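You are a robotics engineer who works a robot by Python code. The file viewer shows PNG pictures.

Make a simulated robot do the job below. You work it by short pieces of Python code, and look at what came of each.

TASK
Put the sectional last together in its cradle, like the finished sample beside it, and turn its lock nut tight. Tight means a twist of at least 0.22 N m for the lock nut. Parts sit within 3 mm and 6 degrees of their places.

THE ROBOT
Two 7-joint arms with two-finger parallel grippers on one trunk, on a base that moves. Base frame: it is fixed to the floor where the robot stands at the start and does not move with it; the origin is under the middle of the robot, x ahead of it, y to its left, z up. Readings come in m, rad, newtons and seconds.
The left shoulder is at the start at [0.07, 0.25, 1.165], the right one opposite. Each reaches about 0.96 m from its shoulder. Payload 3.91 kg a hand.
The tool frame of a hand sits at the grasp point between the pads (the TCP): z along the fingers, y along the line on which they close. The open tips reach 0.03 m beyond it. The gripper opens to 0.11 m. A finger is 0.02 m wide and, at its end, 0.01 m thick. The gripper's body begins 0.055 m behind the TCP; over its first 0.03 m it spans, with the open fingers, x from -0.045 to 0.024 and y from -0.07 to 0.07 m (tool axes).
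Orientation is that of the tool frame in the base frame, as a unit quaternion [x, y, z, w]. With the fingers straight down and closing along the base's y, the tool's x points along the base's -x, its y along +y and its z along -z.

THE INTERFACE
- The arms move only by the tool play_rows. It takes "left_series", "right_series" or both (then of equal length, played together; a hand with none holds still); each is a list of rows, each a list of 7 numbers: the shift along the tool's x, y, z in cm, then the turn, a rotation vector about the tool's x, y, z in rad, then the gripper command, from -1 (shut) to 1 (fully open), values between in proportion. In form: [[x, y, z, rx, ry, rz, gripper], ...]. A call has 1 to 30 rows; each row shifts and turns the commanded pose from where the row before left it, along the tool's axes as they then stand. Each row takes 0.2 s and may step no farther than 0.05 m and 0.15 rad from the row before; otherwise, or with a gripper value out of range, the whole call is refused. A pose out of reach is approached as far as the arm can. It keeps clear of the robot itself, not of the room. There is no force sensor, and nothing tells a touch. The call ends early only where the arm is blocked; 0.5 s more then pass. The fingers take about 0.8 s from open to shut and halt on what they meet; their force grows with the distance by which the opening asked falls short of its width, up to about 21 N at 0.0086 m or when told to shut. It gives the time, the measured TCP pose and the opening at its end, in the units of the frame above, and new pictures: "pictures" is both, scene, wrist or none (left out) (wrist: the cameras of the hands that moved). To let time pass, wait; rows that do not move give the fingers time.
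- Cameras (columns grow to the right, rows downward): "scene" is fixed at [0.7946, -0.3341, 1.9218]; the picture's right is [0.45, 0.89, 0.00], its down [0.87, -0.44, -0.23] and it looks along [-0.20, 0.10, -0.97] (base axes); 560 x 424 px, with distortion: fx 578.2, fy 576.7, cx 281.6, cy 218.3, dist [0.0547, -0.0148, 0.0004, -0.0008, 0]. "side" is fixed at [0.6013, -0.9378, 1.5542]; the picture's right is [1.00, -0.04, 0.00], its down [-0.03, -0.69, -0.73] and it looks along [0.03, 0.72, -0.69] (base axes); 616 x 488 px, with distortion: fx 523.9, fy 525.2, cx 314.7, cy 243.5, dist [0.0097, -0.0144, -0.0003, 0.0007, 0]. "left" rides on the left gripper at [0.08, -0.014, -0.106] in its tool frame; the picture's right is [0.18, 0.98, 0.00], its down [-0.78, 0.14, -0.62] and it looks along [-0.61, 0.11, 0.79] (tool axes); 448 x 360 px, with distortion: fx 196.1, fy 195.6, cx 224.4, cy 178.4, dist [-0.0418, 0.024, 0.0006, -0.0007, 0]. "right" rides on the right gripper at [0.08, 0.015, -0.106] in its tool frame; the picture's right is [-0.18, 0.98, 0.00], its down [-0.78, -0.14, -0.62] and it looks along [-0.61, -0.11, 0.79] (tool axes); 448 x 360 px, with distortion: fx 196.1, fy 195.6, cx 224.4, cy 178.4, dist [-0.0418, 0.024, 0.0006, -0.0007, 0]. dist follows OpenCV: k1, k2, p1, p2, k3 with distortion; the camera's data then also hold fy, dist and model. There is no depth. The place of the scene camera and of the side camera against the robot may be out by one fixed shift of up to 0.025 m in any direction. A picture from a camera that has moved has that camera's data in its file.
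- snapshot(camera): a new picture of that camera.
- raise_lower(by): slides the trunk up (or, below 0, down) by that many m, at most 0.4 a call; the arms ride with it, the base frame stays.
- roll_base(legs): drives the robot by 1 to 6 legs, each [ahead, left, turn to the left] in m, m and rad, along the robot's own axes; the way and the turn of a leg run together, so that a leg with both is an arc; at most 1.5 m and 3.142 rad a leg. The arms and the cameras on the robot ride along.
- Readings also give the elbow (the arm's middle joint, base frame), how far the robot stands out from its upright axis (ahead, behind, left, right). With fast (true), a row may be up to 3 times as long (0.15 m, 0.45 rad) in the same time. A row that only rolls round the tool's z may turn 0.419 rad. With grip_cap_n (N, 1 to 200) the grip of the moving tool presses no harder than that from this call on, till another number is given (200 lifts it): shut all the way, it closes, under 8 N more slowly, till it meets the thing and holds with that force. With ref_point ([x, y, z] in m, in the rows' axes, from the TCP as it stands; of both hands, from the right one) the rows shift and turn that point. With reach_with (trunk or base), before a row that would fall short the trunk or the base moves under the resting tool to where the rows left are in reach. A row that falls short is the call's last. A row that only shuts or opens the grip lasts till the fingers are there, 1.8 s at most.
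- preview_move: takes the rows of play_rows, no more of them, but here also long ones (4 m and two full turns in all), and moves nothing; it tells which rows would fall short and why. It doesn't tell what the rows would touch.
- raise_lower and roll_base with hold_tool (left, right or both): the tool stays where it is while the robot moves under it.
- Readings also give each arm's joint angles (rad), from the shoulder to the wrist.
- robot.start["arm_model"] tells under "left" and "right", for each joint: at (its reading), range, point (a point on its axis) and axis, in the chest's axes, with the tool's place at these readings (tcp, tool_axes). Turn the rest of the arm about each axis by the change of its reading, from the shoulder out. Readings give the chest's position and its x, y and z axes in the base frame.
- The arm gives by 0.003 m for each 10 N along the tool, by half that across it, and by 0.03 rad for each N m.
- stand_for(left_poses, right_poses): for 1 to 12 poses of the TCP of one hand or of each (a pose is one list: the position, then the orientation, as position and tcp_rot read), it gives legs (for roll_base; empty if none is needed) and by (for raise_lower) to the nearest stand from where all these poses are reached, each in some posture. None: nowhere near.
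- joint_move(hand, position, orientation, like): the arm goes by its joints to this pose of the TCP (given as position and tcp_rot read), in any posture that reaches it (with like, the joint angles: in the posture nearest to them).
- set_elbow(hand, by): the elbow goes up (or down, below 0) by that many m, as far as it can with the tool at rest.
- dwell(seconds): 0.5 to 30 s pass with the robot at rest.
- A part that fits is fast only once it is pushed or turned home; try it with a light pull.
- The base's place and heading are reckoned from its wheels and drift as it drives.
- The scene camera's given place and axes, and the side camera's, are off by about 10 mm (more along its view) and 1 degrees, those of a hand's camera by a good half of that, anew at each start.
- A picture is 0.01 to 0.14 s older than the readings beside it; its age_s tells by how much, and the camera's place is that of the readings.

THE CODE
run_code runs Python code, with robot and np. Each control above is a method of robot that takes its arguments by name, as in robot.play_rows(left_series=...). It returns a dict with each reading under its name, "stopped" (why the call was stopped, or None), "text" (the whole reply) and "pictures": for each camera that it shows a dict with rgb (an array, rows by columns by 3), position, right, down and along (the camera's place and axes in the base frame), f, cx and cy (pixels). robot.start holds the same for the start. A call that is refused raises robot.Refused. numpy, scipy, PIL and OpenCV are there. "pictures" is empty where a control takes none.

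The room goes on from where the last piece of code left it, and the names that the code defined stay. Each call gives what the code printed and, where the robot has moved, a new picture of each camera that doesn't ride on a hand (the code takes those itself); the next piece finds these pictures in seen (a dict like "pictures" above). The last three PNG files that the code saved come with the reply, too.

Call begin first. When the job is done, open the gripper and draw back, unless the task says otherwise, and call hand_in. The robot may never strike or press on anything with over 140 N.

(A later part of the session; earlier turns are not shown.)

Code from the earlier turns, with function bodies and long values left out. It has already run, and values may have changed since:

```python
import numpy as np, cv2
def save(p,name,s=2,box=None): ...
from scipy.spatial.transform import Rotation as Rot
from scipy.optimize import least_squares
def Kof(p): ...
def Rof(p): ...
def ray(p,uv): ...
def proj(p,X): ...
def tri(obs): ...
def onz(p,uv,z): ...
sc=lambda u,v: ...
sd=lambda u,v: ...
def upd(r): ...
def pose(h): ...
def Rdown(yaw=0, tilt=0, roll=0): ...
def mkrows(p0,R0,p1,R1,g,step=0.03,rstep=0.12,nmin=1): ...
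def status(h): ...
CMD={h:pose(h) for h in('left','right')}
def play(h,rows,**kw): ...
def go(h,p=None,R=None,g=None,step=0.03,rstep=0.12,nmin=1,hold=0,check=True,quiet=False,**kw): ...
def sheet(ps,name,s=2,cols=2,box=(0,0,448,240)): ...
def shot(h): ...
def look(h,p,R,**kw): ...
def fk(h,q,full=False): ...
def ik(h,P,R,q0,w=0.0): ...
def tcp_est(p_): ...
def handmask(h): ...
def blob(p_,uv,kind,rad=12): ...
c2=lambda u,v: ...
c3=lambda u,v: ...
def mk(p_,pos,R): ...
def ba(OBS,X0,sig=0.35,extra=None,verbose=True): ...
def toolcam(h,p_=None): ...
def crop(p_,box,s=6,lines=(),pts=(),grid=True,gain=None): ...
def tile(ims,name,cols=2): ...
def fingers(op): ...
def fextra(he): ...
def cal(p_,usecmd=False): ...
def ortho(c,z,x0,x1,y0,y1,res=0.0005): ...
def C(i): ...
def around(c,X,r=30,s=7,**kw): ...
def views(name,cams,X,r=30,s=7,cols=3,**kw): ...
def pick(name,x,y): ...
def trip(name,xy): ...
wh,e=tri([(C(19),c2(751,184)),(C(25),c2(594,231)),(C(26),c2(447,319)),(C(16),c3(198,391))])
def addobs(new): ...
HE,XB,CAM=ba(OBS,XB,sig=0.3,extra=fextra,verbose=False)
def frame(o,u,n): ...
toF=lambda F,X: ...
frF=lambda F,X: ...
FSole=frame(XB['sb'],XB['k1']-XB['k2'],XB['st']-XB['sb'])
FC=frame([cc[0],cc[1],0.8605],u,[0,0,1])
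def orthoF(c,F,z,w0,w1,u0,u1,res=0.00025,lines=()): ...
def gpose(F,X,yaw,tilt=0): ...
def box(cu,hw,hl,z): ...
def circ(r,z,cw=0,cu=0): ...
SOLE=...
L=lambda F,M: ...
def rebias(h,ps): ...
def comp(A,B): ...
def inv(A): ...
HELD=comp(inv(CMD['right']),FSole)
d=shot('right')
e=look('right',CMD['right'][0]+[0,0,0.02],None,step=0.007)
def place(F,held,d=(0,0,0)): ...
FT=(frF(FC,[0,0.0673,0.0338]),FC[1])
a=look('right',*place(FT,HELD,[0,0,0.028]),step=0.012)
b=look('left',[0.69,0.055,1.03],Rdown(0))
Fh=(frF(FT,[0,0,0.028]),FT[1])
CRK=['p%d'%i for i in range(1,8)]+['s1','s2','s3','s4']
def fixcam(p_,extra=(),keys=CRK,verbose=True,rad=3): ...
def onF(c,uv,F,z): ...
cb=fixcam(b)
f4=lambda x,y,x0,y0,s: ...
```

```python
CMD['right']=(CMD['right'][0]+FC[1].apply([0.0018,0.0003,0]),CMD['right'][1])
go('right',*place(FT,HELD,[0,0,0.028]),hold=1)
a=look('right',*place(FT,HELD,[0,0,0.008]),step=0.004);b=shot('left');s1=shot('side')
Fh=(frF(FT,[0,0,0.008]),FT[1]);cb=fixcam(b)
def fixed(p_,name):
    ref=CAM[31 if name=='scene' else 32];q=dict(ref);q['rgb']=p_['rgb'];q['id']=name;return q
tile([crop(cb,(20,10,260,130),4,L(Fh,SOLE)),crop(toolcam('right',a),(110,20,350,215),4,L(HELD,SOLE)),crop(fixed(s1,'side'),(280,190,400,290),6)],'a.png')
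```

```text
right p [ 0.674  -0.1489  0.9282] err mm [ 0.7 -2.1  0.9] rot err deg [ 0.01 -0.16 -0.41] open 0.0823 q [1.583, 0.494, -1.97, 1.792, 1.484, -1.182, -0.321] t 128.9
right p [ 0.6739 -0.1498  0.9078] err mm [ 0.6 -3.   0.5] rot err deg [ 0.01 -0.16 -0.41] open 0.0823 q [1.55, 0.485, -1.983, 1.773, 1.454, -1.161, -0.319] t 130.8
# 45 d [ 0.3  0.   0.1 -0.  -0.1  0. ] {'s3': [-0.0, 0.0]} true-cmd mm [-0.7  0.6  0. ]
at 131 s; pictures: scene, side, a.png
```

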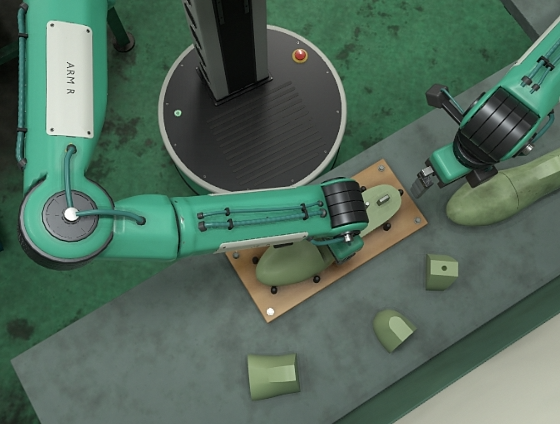

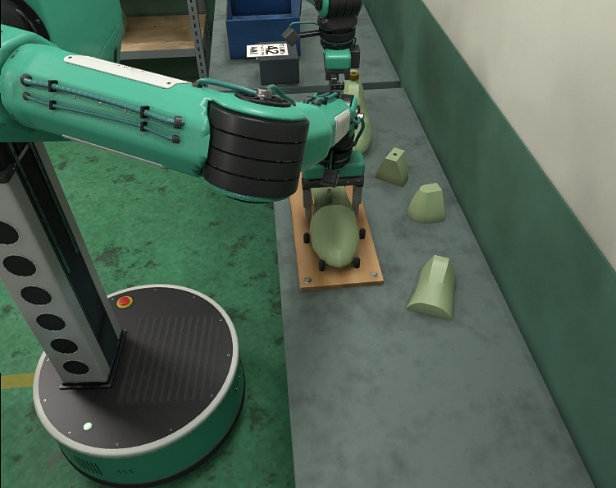

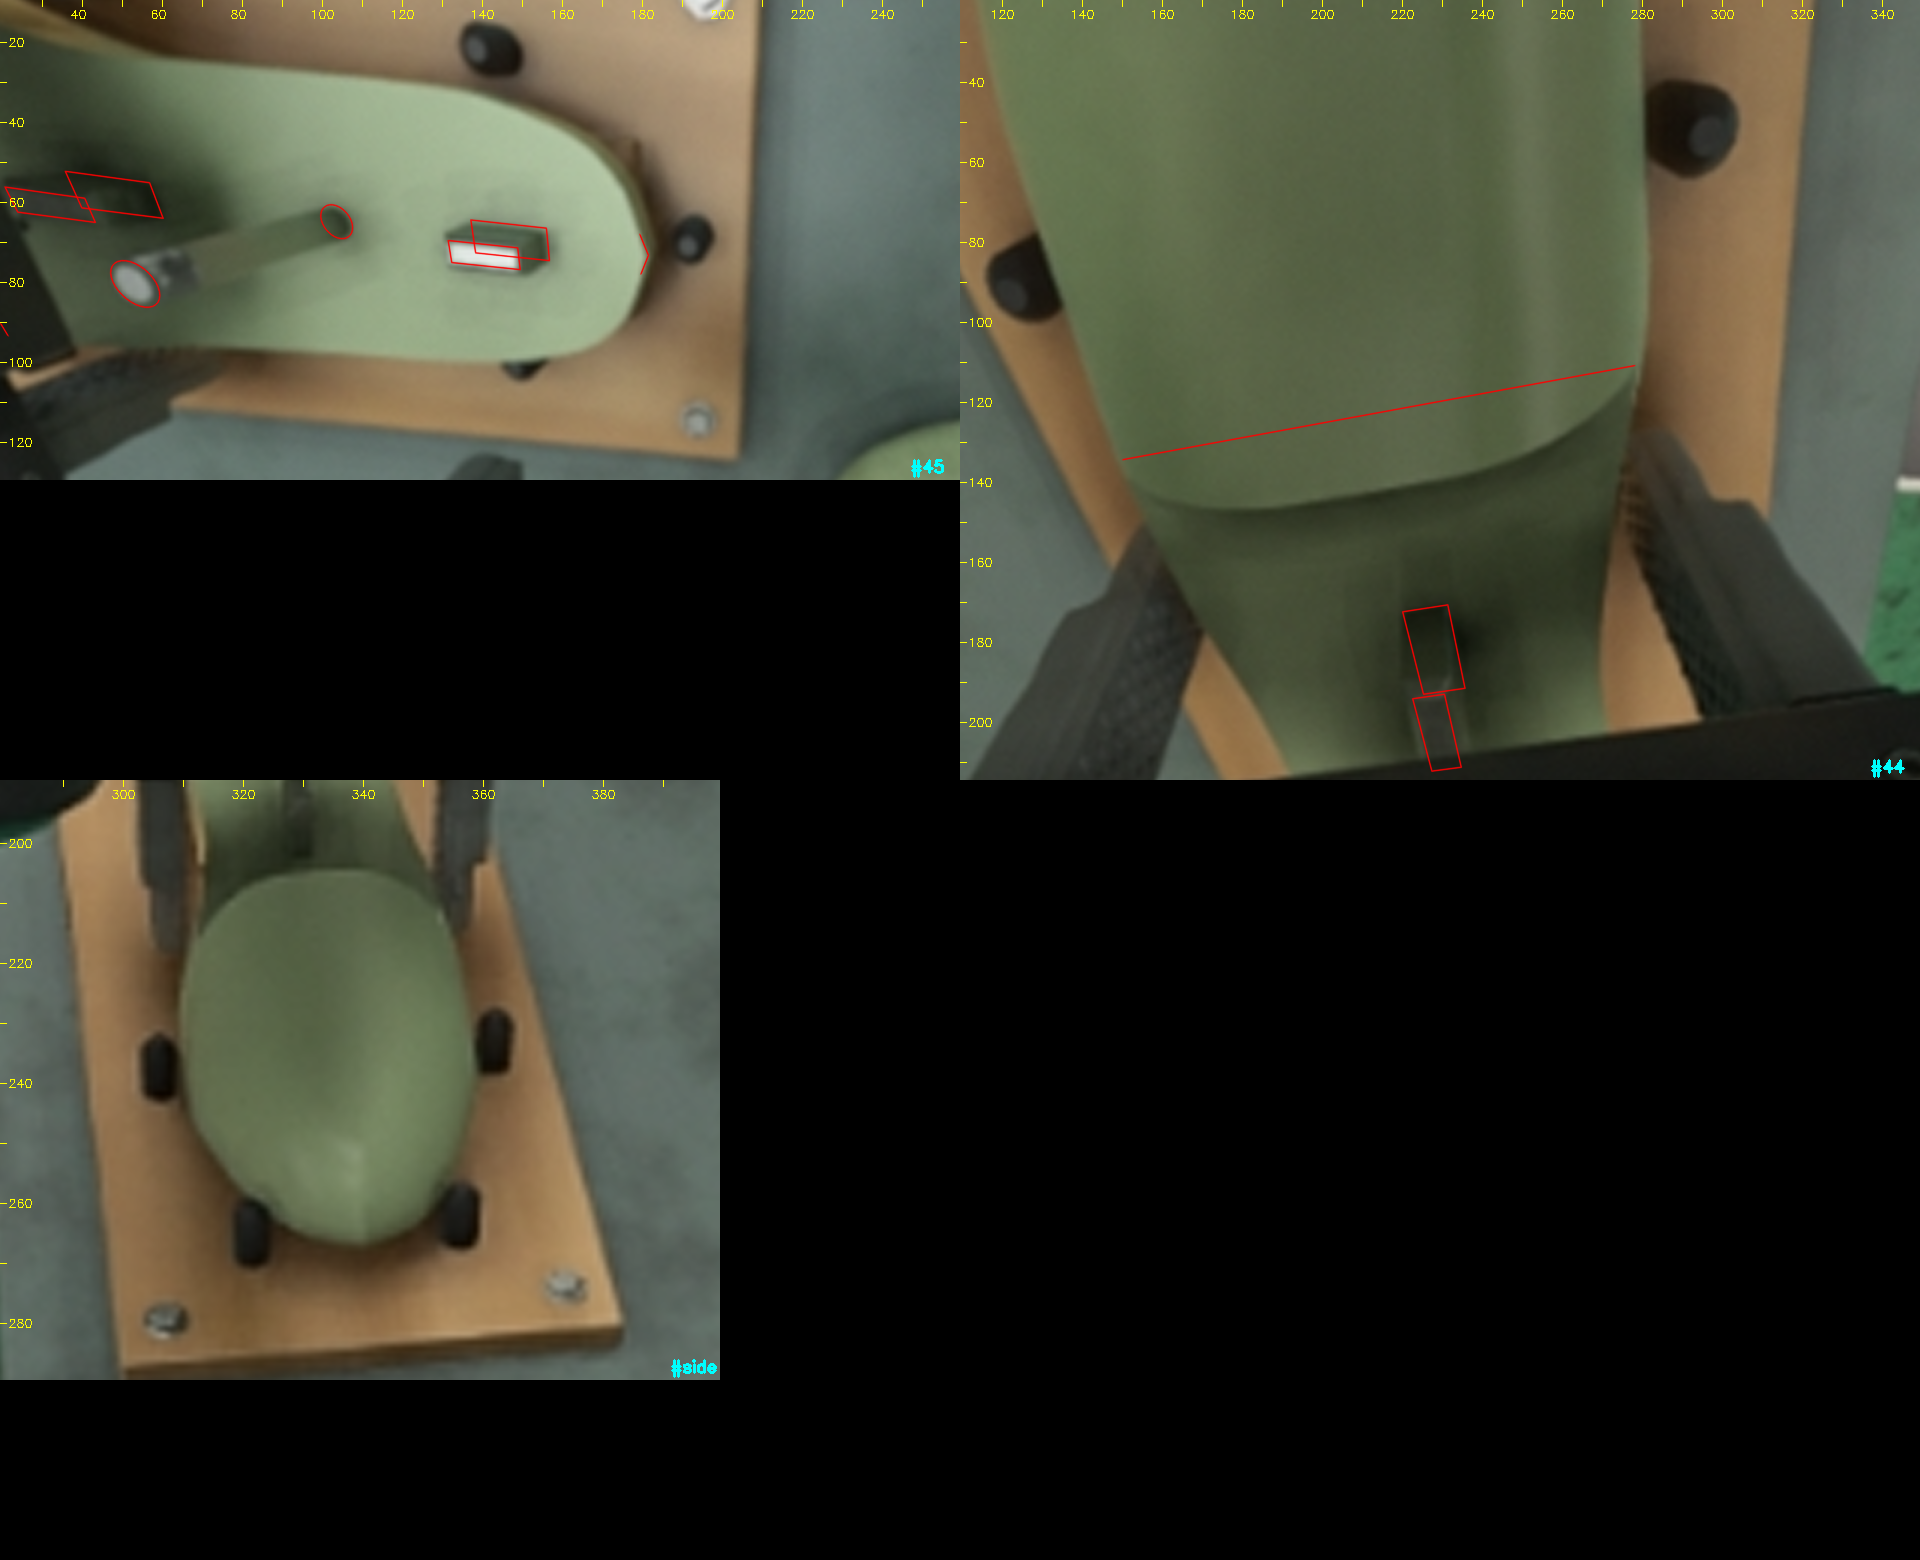

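```python
a=look('right',*place(FT,HELD,[-0.0004,0.0003,-0.0005]),step=0.003);b=shot('left')
go('right',g=0.8,hold=2);go('right',g=1)
c=look('right',CMD['right'][0]+[0,0,0.11],None,step=0.025);d=shot('left')
cc_=fixcam(c)
tile([crop(fixcam(b),(20,10,260,130),4,L(FT,SOLE)),crop(fixcam(d),(20,10,260,130),4,L(FT,SOLE)),crop(toolcam('right',a),(110,20,350,215),4,L(HELD,SOLE)),crop(cc_,(110,20,350,215),4,L(FT,SOLE))],'a.png')
```

```text
right p [ 0.674  -0.1487  0.9017] err mm [ 1.1 -2.2  2.9] rot err deg [ 0.01 -0.16 -0.41] open 0.0823 q [1.55, 0.478, -1.997, 1.765, 1.456, -1.147, -0.321] t 132.1
right p [ 0.6734 -0.1476  0.8998] err mm [ 0.5 -1.1  1. ] rot err deg [-0.16 -0.17 -0.41] open 0.0993 q [1.546, 0.478, -1.998, 1.763, 1.452, -1.145, -0.321] t 133.1
right p [ 0.6731 -0.1479  0.8998] err mm [ 0.2 -1.4  1. ] rot err deg [-0.08 -0.08 -0.41] open 0.1099 q [1.546, 0.478, -1.998, 1.765, 1.454, -1.147, -0.321] t 133.7
right p [ 0.6728 -0.1485  1.0109] err mm [-0.1 -2.   2.1] rot err deg [-0.08 -0.08 -0.41] open 0.1099 q [1.7, 0.524, -1.906, 1.848, 1.6, -1.281, -0.335] t 135.4
# 49 d [-0.3 -0.3 -0.1 -0.2  0.2 -0.3] {'p3': [0.3, -0.0], 'p4': [-0.1, 0.1], 'p5': [-0.3, -0.0], 'p6': [1.5, -1.2], 's3': [0.0, -0.0], 's4': [-0.2, 0.4]} true-cmd mm [ 0.4 -1.4  1.7]
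# 48 d [-0.9 -0.1  0.2 -0.   0.2  0.1] {'p5': [-0.7, -0.0], 'p6': [0.3, -1.4], 's3': [0.1, 0.7]} true-cmd mm [-2.5  0.5  0.3]
# 50 d [-1.  -0.2  0.2 -0.   0.2  0. ] {'p5': [-0.5, -0.0], 'p6': [0.3, -1.4], 's3': [0.1, 0.9]} true-cmd mm [-2.3  0.4  0.1]
at 135 s; pictures: scene, side, a.png
```

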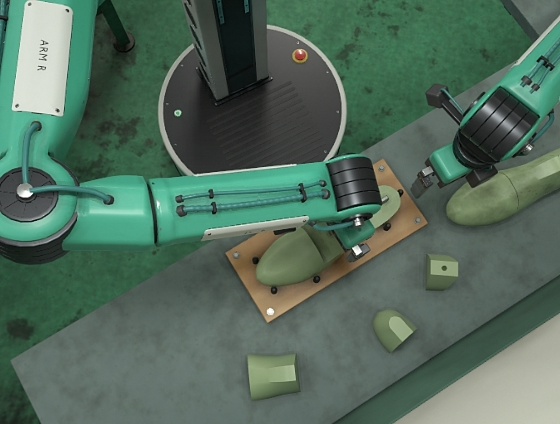

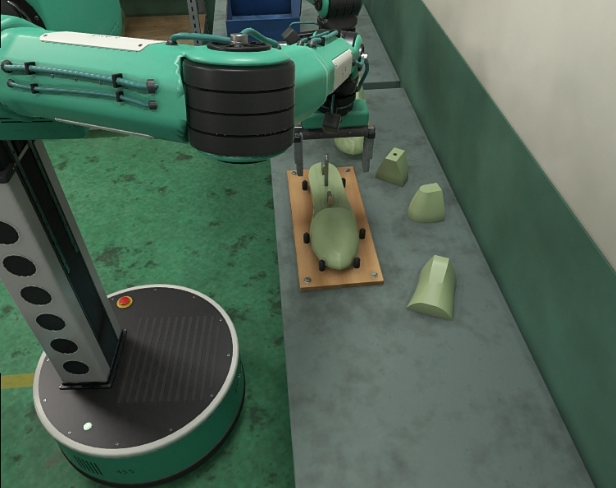

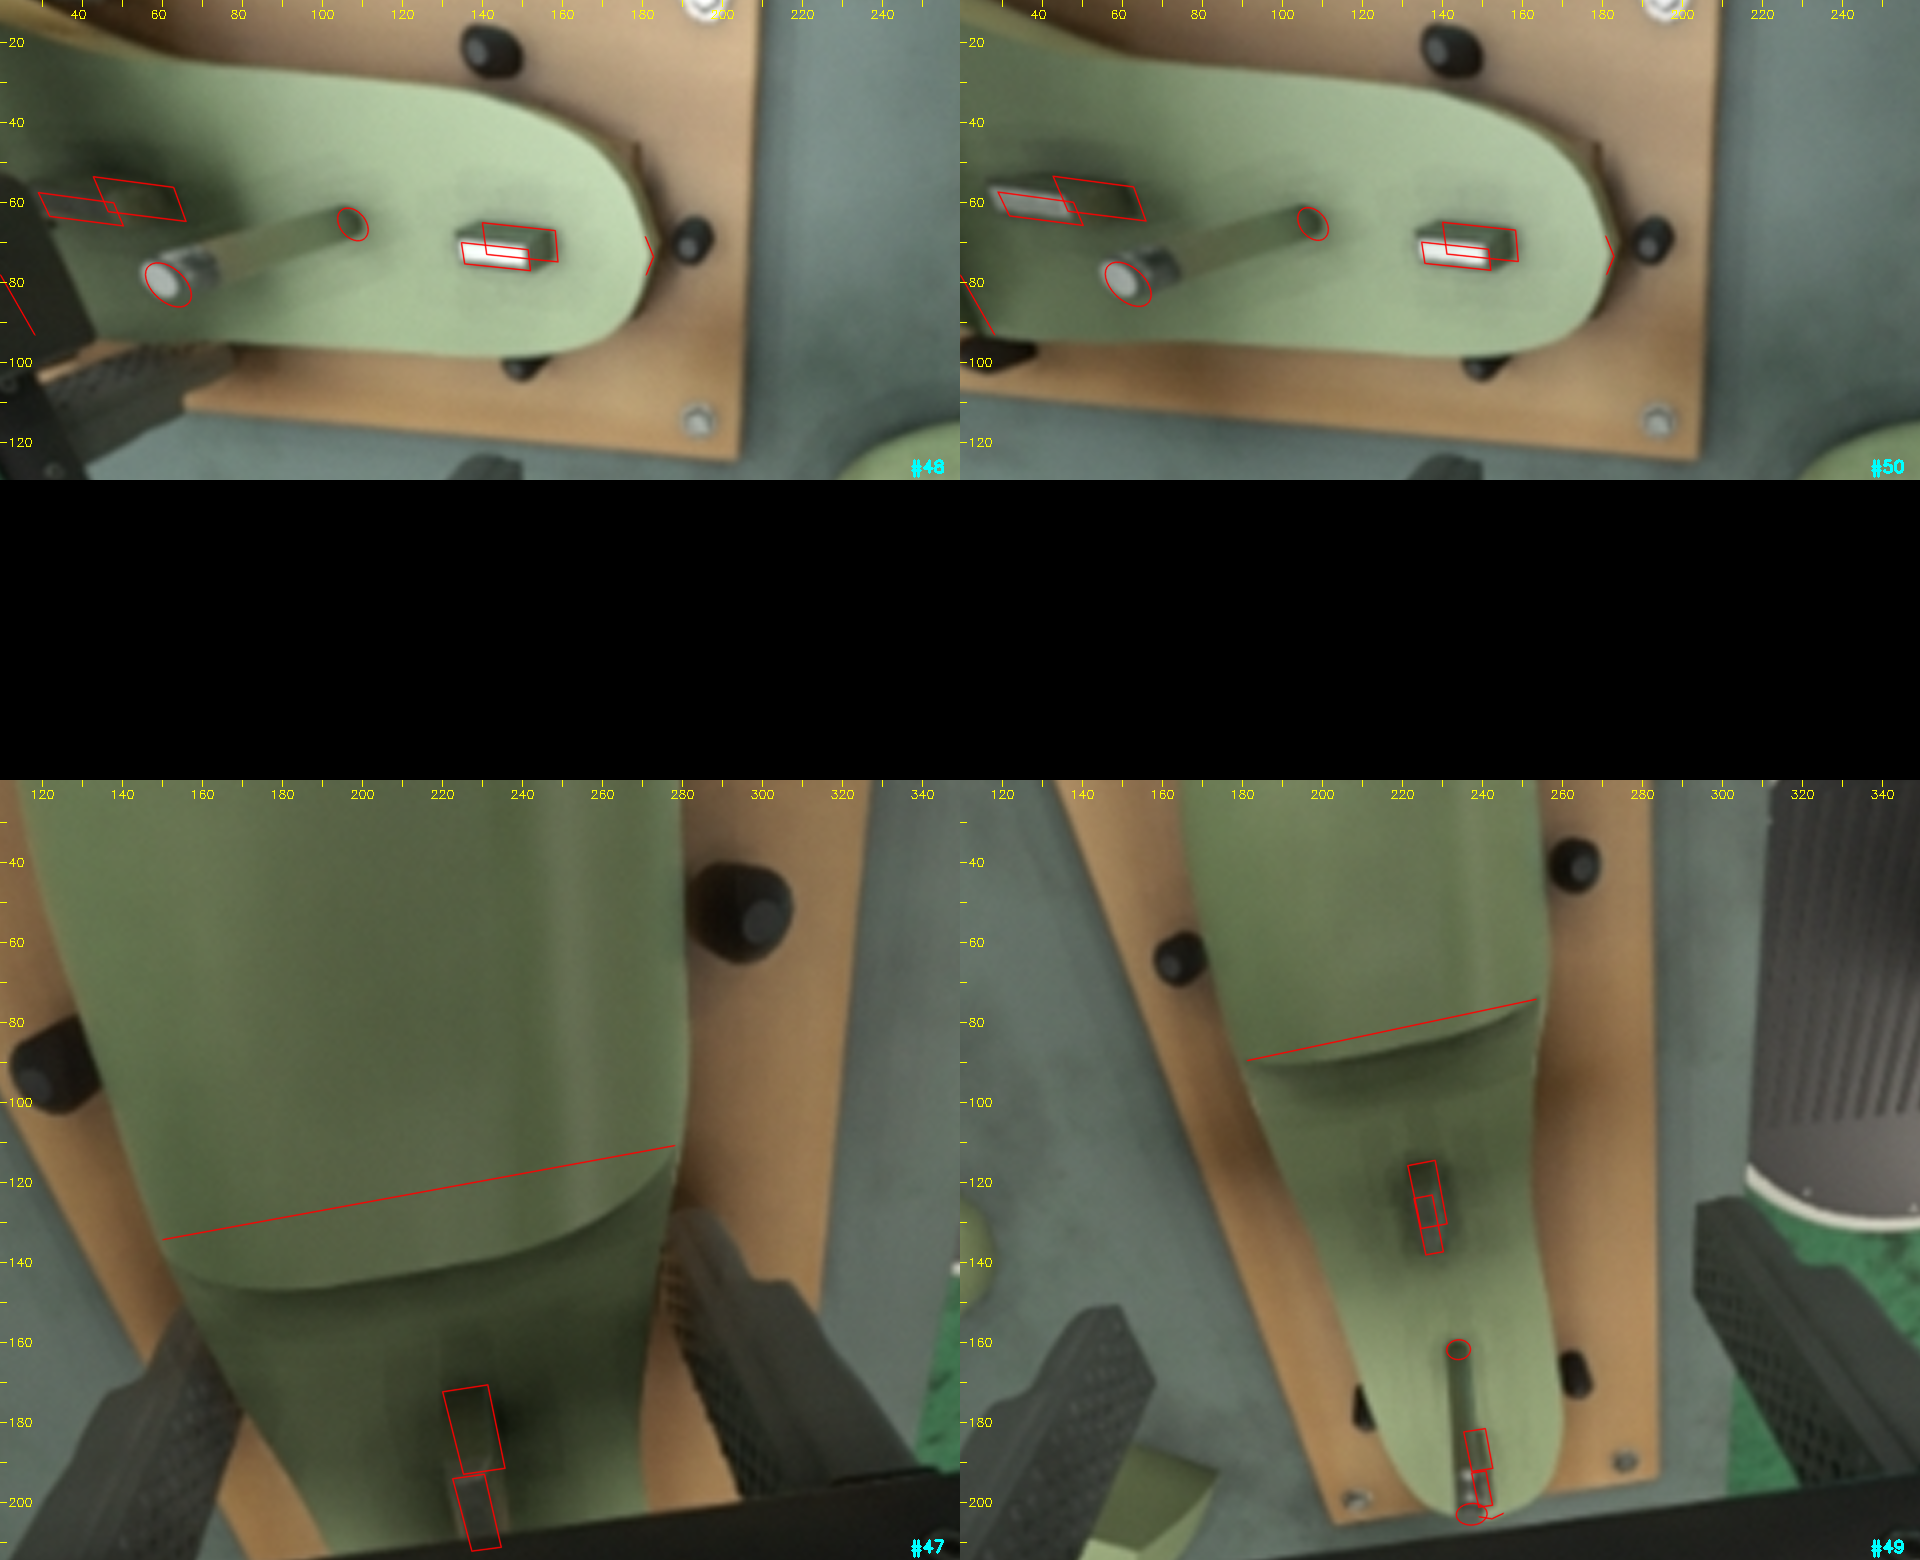

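```python
SCR=['s1','s2','s3','s4']
go('left',[0.62,0.20,1.08],Rdown(0))
go('right',[0.67,-0.15,1.05],None)
V=[]
V.append(look('right',[0.66,-0.12,1.05],Rdown(75,10)))
V.append(look('right',[0.68,-0.11,1.04],Rdown(0,8)))
V.append(look('right',[0.67,-0.12,1.04],Rdown(-75,5)))
W=[]
W.append(look('right',[0.80,-0.03,1.03],Rdown(-45,10)))
W.append(look('right',[0.83,0.0,0.99],Rdown(-32,20)))
V=[fixcam(p_,keys=SCR) for p_ in V]
tile([crop(c,(60,0,400,200),2.7,L(FT,SOLE)) for c in V],'a.png')
views('b.png',[cal(p_) for p_ in W],wh-[0,0,.025],60,7,2,gain=1)
```

```text
left p [0.6223 0.2019 1.0808] err mm [2.3 1.9 0.8] rot err deg [-0.23  0.23 -0.34] open 0.11 q [1.381, 0.986, -1.335, 2.108, 1.52, -1.688, 1.101] t 137.2
right p [ 0.6709 -0.1496  1.0519] err mm [0.9 0.4 1.9] rot err deg [-0.08 -0.08 -0.41] open 0.1099 q [1.751, 0.548, -1.861, 1.873, 1.658, -1.34, -0.346] t 138.2
right p [ 0.6611 -0.1213  1.052 ] err mm [ 1.1 -1.3  2. ] rot err deg [-0.06  0.06 -0.25] open 0.1099 q [1.784, 0.387, -1.902, 1.801, 1.716, -1.459, 0.056] t 139.7
right p [ 0.6806 -0.1107  1.0409] err mm [ 0.6 -0.7  0.9] rot err deg [-0.03  0.26 -0.46] open 0.1099 q [1.773, 0.407, -1.929, 1.703, 1.862, -1.321, 1.21] t 142.6
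right p [ 0.6691 -0.121   1.0413] err mm [-0.9 -1.   1.3] rot err deg [-0.12  0.17 -0.59] open 0.1099 q [1.885, 0.452, -2.063, 1.845, 1.815, -1.093, 2.58] t 145.5
right p [ 0.7986 -0.031   1.0306] err mm [-1.4 -1.   0.6] rot err deg [-0.18  0.01 -0.19] open 0.1099 q [1.676, 0.152, -1.894, 1.164, 1.965, -1.304, 1.716] t 148.2
right p [ 0.8316 -0.0019  0.9898] err mm [ 1.6 -1.9 -0.2] rot err deg [-0.16  0.3  -0.14] open 0.1099 q [1.513, -0.04, -1.815, 0.696, 2.059, -1.477, 1.243] t 149.9
# 51 d [-0.5 -0.6 -0.  -0.3  0.2 -0.2] {'s2': [-0.0, -0.1], 's3': [0.1, -0.3], 's4': [-0.1, 0.2]} true-cmd mm [ 0.3 -2.   1.8]
# 52 d [-0.5  0.1 -0.6  0.1  0.1  0.1] {'s1': [0.1, -0.1], 's4': [-0.1, -0.0]} true-cmd mm [ 0.5 -0.8  0.5]
# 53 d [ 0.8  0.4 -0.5  0.3 -0.2  0.2] {'s1': [0.2, -0.1]} true-cmd mm [-0.7 -0.8  0.6]
at 150 s; pictures: scene, side, a.png, b.png
```

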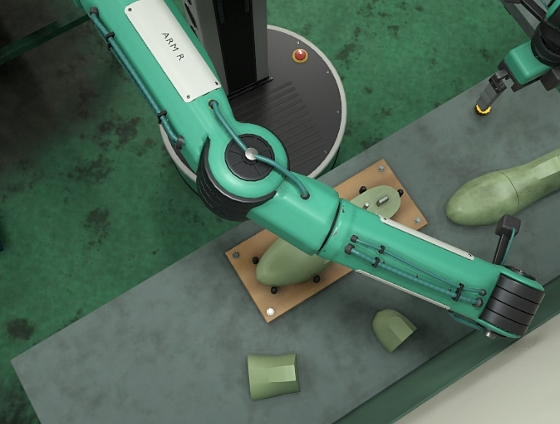

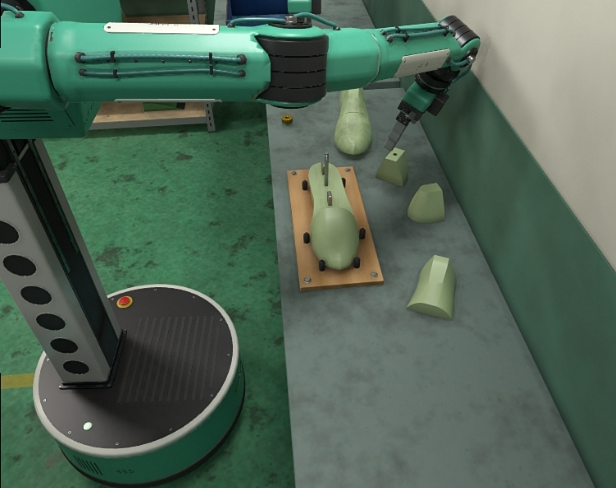

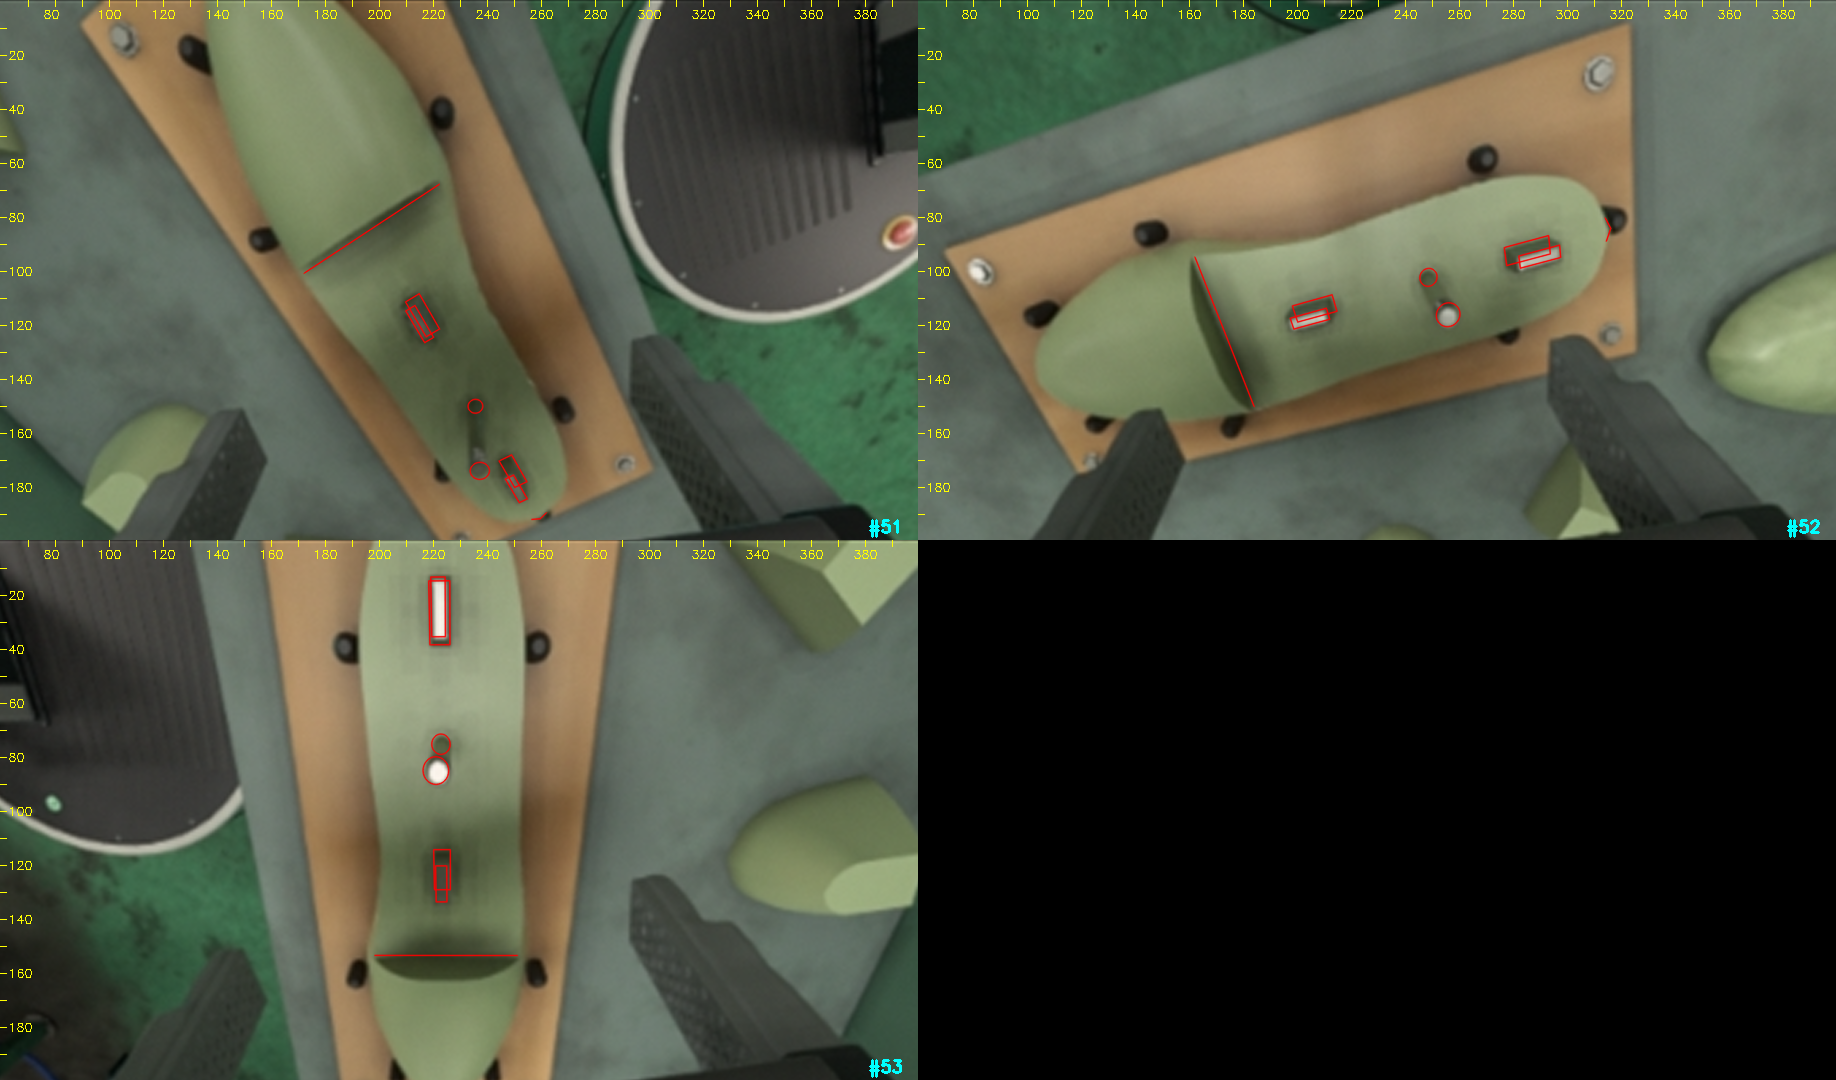

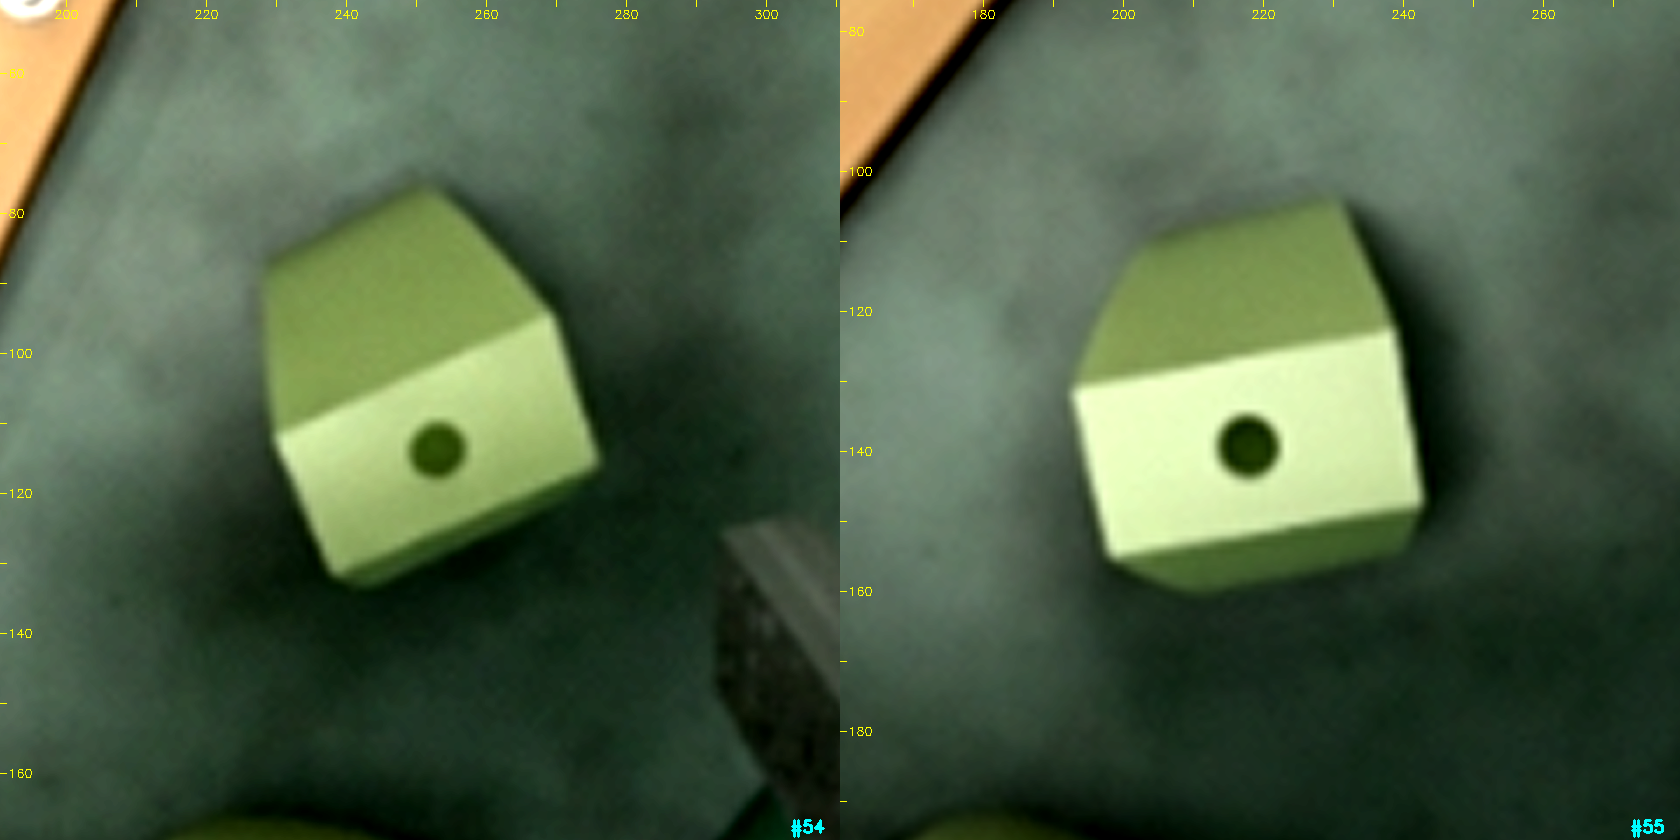

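```python
go('right',[0.78,-0.08,1.05],Rdown(0))
u=XB['wD']-XB['wA']+XB['wC']-XB['wB'];u[2]=0
FW=frame([*XB['wH'][:2],0.851],u,[0,0,1]);print('wedge yaw',FW[1].as_euler('ZXY',degrees=True))
for p_,xy,bot in((W[0],[(274,433),(333,576),(600,464),(554,313),(438,450)],[(262,268),(428,184)]),(W[1],[(1072,389),(1109,559),(1425,505),(1395,326),(1248,446)],[(1145,245),(1335,197),(1195,595),(1402,550)])):
    c=fixcam(p_,extra=[(k,XB[k],pick('b.png',*a)[1]) for k,a in zip(('wA','wB','wC','wD','wH'),xy)],keys=[])
    for a in bot: print(onF(c,pick('b.png',*a)[1],FW,0.0005)*1000)
for k in('wA','wB','wC','wD','wA0','wB0','wD0'): print(k,toF(FW,XB[k])*1000)
tile([orthoF(V[2],FT,0,-.05,.05,-.11,.09,0.00015)],'a.png',1)
```

```text
right p [ 0.7791 -0.0819  1.0507] err mm [-0.9 -1.9  0.7] rot err deg [ 0.11  0.11 -0.34] open 0.1099 q [1.752, 0.272, -1.906, 1.403, 1.798, -1.319, 1.077] t 151.6
wedge yaw [-32.3197   0.       0.    ]
# 54 d [ 0.4 -0.2 -0.  -0.  -0.1 -0.1] {'wA': [0.4, -0.1], 'wB': [-0.0, -0.1], 'wC': [0.1, 0.2], 'wD': [-0.4, -0.1], 'wH': [-0.1, 0.1]} true-cmd mm [-0.6 -1.7  0.1]
[-33.2272 -17.8457   0.5   ]
[-34.3418  17.205    0.5   ]
# 55 d [ 0.  -0.1 -0.4  0.  -0.  -0.3] {'wA': [0.3, -0.6], 'wB': [-0.0, -0.2], 'wC': [-0.1, 0.2], 'wD': [-0.1, 0.1], 'wH': [-0.0, 0.2]} true-cmd mm [ 1.5 -1.5 -0.8]
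[-32.4782 -19.1737   0.5   ]
[-34.4931  16.4504   0.5   ]
[ 33.6549 -23.0379   0.5   ]
[31.3339 18.4873  0.5   ]
wA [-13.0054 -23.1227  63.48  ]
wB [ 12.4727 -23.4331  63.9367]
wC [12.5788 23.8057 63.9278]
wD [-13.1115  23.4403  63.8595]
wA0 [-34.0012 -15.1755   0.6171]
wB0 [ 33.571  -15.5911   0.9565]
wD0 [-34.5622  16.7434   1.6741]
at 152 s; pictures: scene, side, a.png
```

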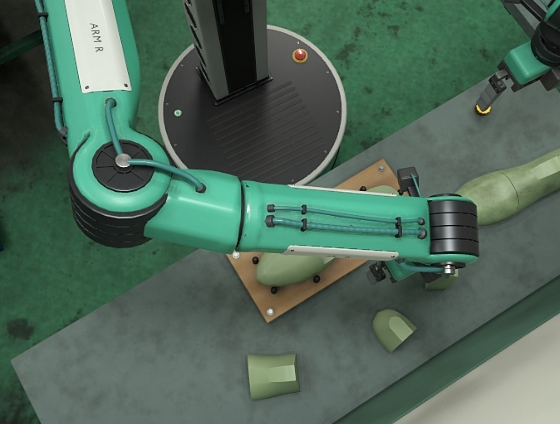

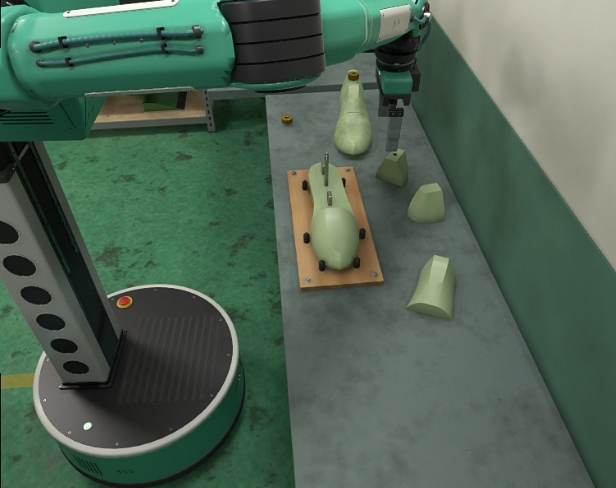

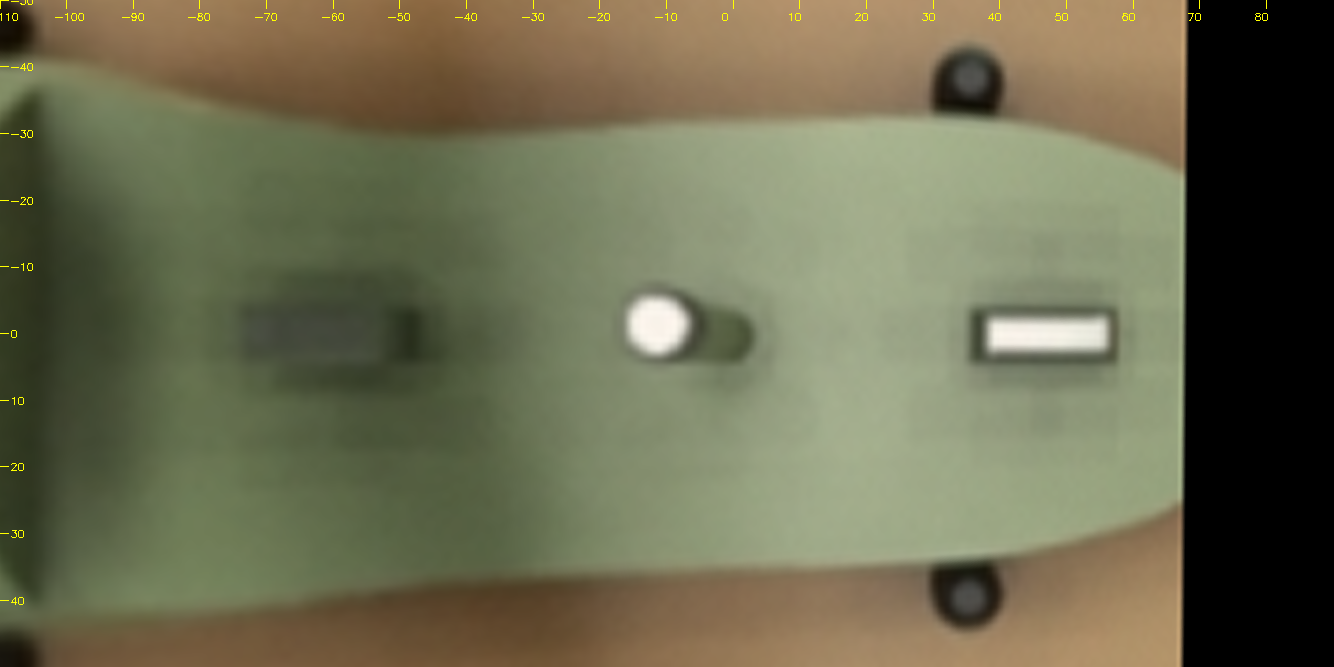

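```python
FT=(frF(FT,[0.0004,-0.0001,0.0003]),FT[1])
def fit2d(model,world,z0):
    M=np.array(model);Wd=np.array(world)
    def f(x): return (Rot.from_euler('z',x[2]).apply(M)+[x[0],x[1],z0]-Wd).ravel()
    s=min((least_squares(f,[*Wd.mean(0)[:2],a]) for a in(0,2,-2)),key=lambda s:s.cost)
    print('yaw',np.degrees(s.x[2]),'res mm',np.round(s.fun.reshape(-1,3)*1000,1).tolist())
    return np.array([s.x[0],s.x[1],z0]),Rot.from_euler('z',s.x[2])
MI={'iIn':[-.0372,-.1018,0],'iIf':[.0405,-.1018,0],'iHn':[-.0318,-.0168,0],'iHf':[.035,-.0168,0],'iGn':[-.0127,-.024,.064],'iGf':[.0127,-.024,.064]}
FI=fit2d(list(MI.values()),[XB[k] for k in MI],0.851)
XB['hF0']=np.array([0.9038,-0.1439,0.851]);XB['hap']=np.array([0.8315,-0.128,0.851])
MH={'hE':[.0127,.024,.064],'hF':[-.0127,.024,.064],'hE0':[.0339,.0168,0],'hF0':[-.0329,.0168,0],'hap':[.0003,.0832,0]}
FH=fit2d(list(MH.values()),[XB[k] for k in MH],0.851)
FW=(FW[0],FW[1]*Rot.from_euler('z',np.pi))
INST=[np.array([MI['iIn'],MI['iIf']]),np.array([MI['iHn'],MI['iHf']]),np.array([[-.0127,-.034,.0635],MI['iGn'],MI['iGf'],[.0127,-.034,.0635]])]
CMD['right']=(CMD['right'][0]+[0,-0.0013,0.0006],CMD['right'][1])
go('right',[0.80,-0.25,1.04],Rdown(40))
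a=look('right',*gpose(FI,[0.0035,-0.045,0.115],92))
tile([crop(cal(a),(130,40,330,210),6,L(FI,INST))],'a.png',1)
```

```text
yaw -22.0216076548668 res mm [[0.2, 0.1, -0.1], [-0.3, -0.4, -0.6], [-0.3, 0.1, -0.6], [-0.9, 0.7, 1.3], [0.6, -0.0, -0.1], [0.6, -0.5, -0.4]]
yaw -256.2777986635451 res mm [[0.5, 0.3, -0.0], [0.6, 0.2, -0.5], [-0.5, 0.4, -2.0], [-0.3, -0.8, 0.0], [-0.4, -0.2, 0.0]]
right p [ 0.7998 -0.252   1.0385] err mm [-0.2 -2.  -1.5] rot err deg [ 0.03  0.25 -0.38] open 0.1099 q [1.726, 0.592, -1.915, 1.473, 1.73, -1.33, 0.147] t 153.9
right p [ 0.847  -0.3314  0.9655] err mm [-1.2 -0.4 -0.5] rot err deg [-0.04  0.25 -0.18] open 0.1099 q [1.611, 0.604, -1.946, 1.227, 1.728, -1.251, -0.628] t 155.5
at 156 s; pictures: scene, side, a.png
```

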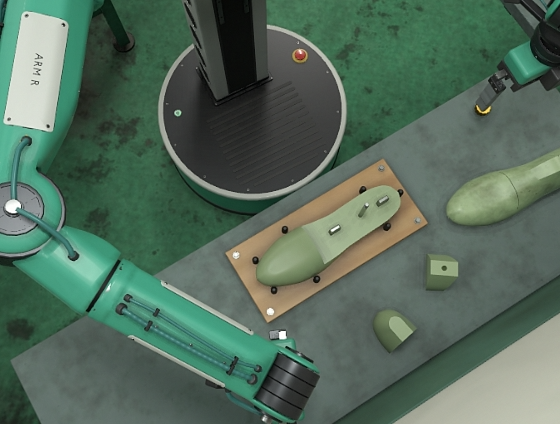

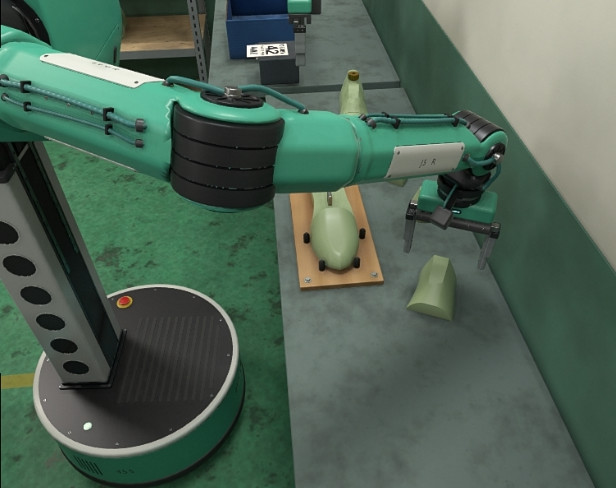

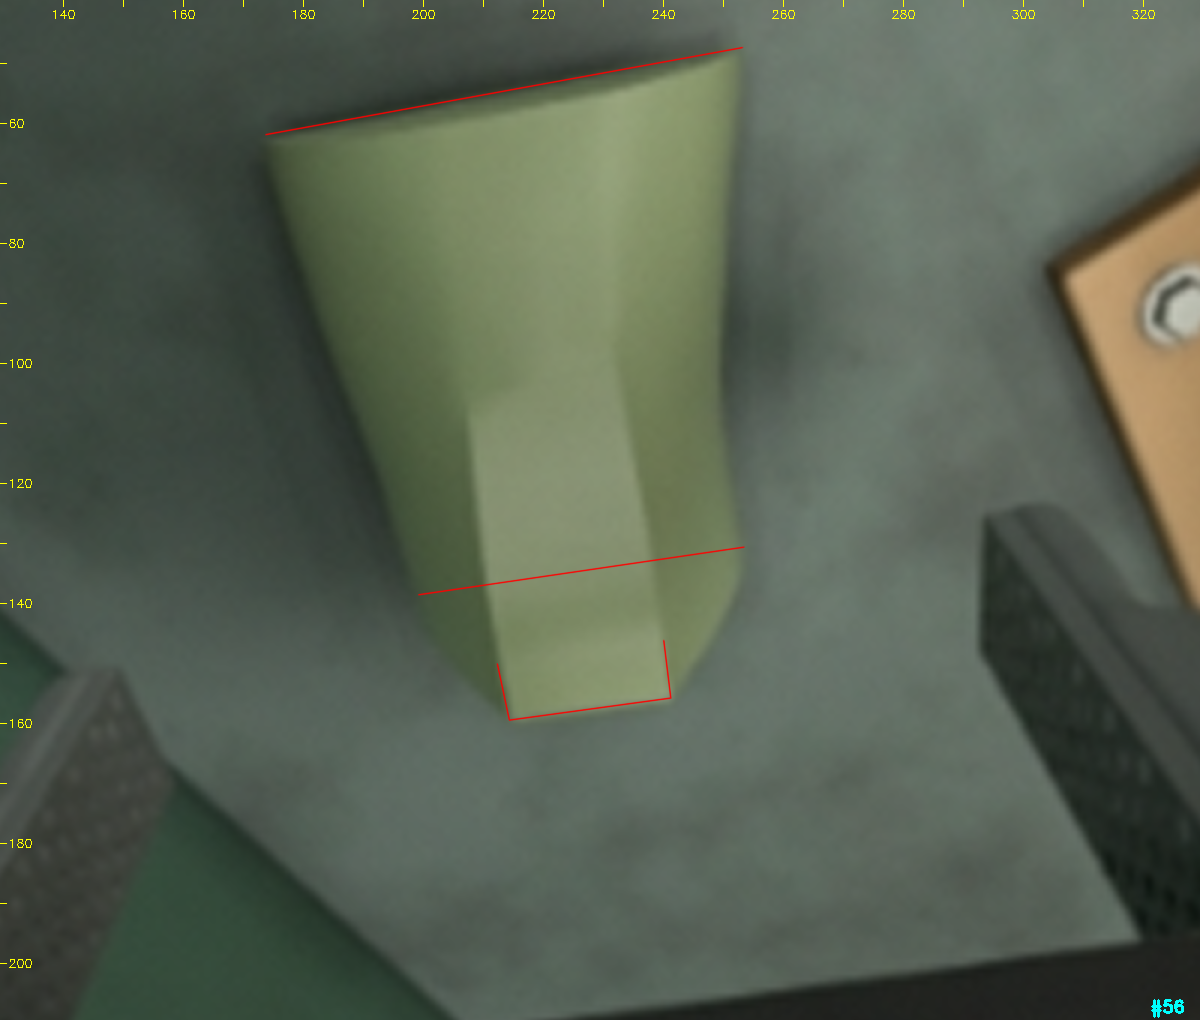

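```python
a=look('right',*gpose(FI,[0.0040,-0.045,0.0335],92),step=0.015)
HELD=comp(inv(CMD['right']),FI)
go('right',g=0.35,hold=1);go('right',g=-1,hold=2);b=shot('right')
c=look('right',CMD['right'][0]+[0,0,0.02],None,step=0.007)
tile([crop(toolcam('right',p_),(130,60,330,215),4.5,L(HELD,INST)) for p_ in(a,b,c)],'a.png',2)
```

```text
right p [ 0.8474 -0.333   0.8831] err mm [-1.2 -1.8 -1.4] rot err deg [-0.04  0.25 -0.18] open 0.1099 q [1.47, 0.56, -1.934, 1.131, 1.674, -1.159, -0.653] t 157.4
right p [ 0.8473 -0.3333  0.8829] err mm [-1.3 -2.1 -1.6] rot err deg [-0.04  0.25 -0.18] open 0.074 q [1.47, 0.56, -1.934, 1.131, 1.676, -1.159, -0.654] t 158.4
right p [ 0.8473 -0.3331  0.8829] err mm [-1.3 -1.9 -1.6] rot err deg [ 0.13 -0.19 -0.18] open 0.0703 q [1.47, 0.565, -1.932, 1.14, 1.669, -1.15, -0.648] t 159.4
right p [ 0.8469 -0.3315  0.9045] err mm [-1.7 -0.3  0. ] rot err deg [ 0.16 -0.03 -0.18] open 0.0703 q [1.487, 0.578, -1.92, 1.161, 1.667, -1.175, -0.642] t 160.7
at 161 s; pictures: scene, side, a.png
```

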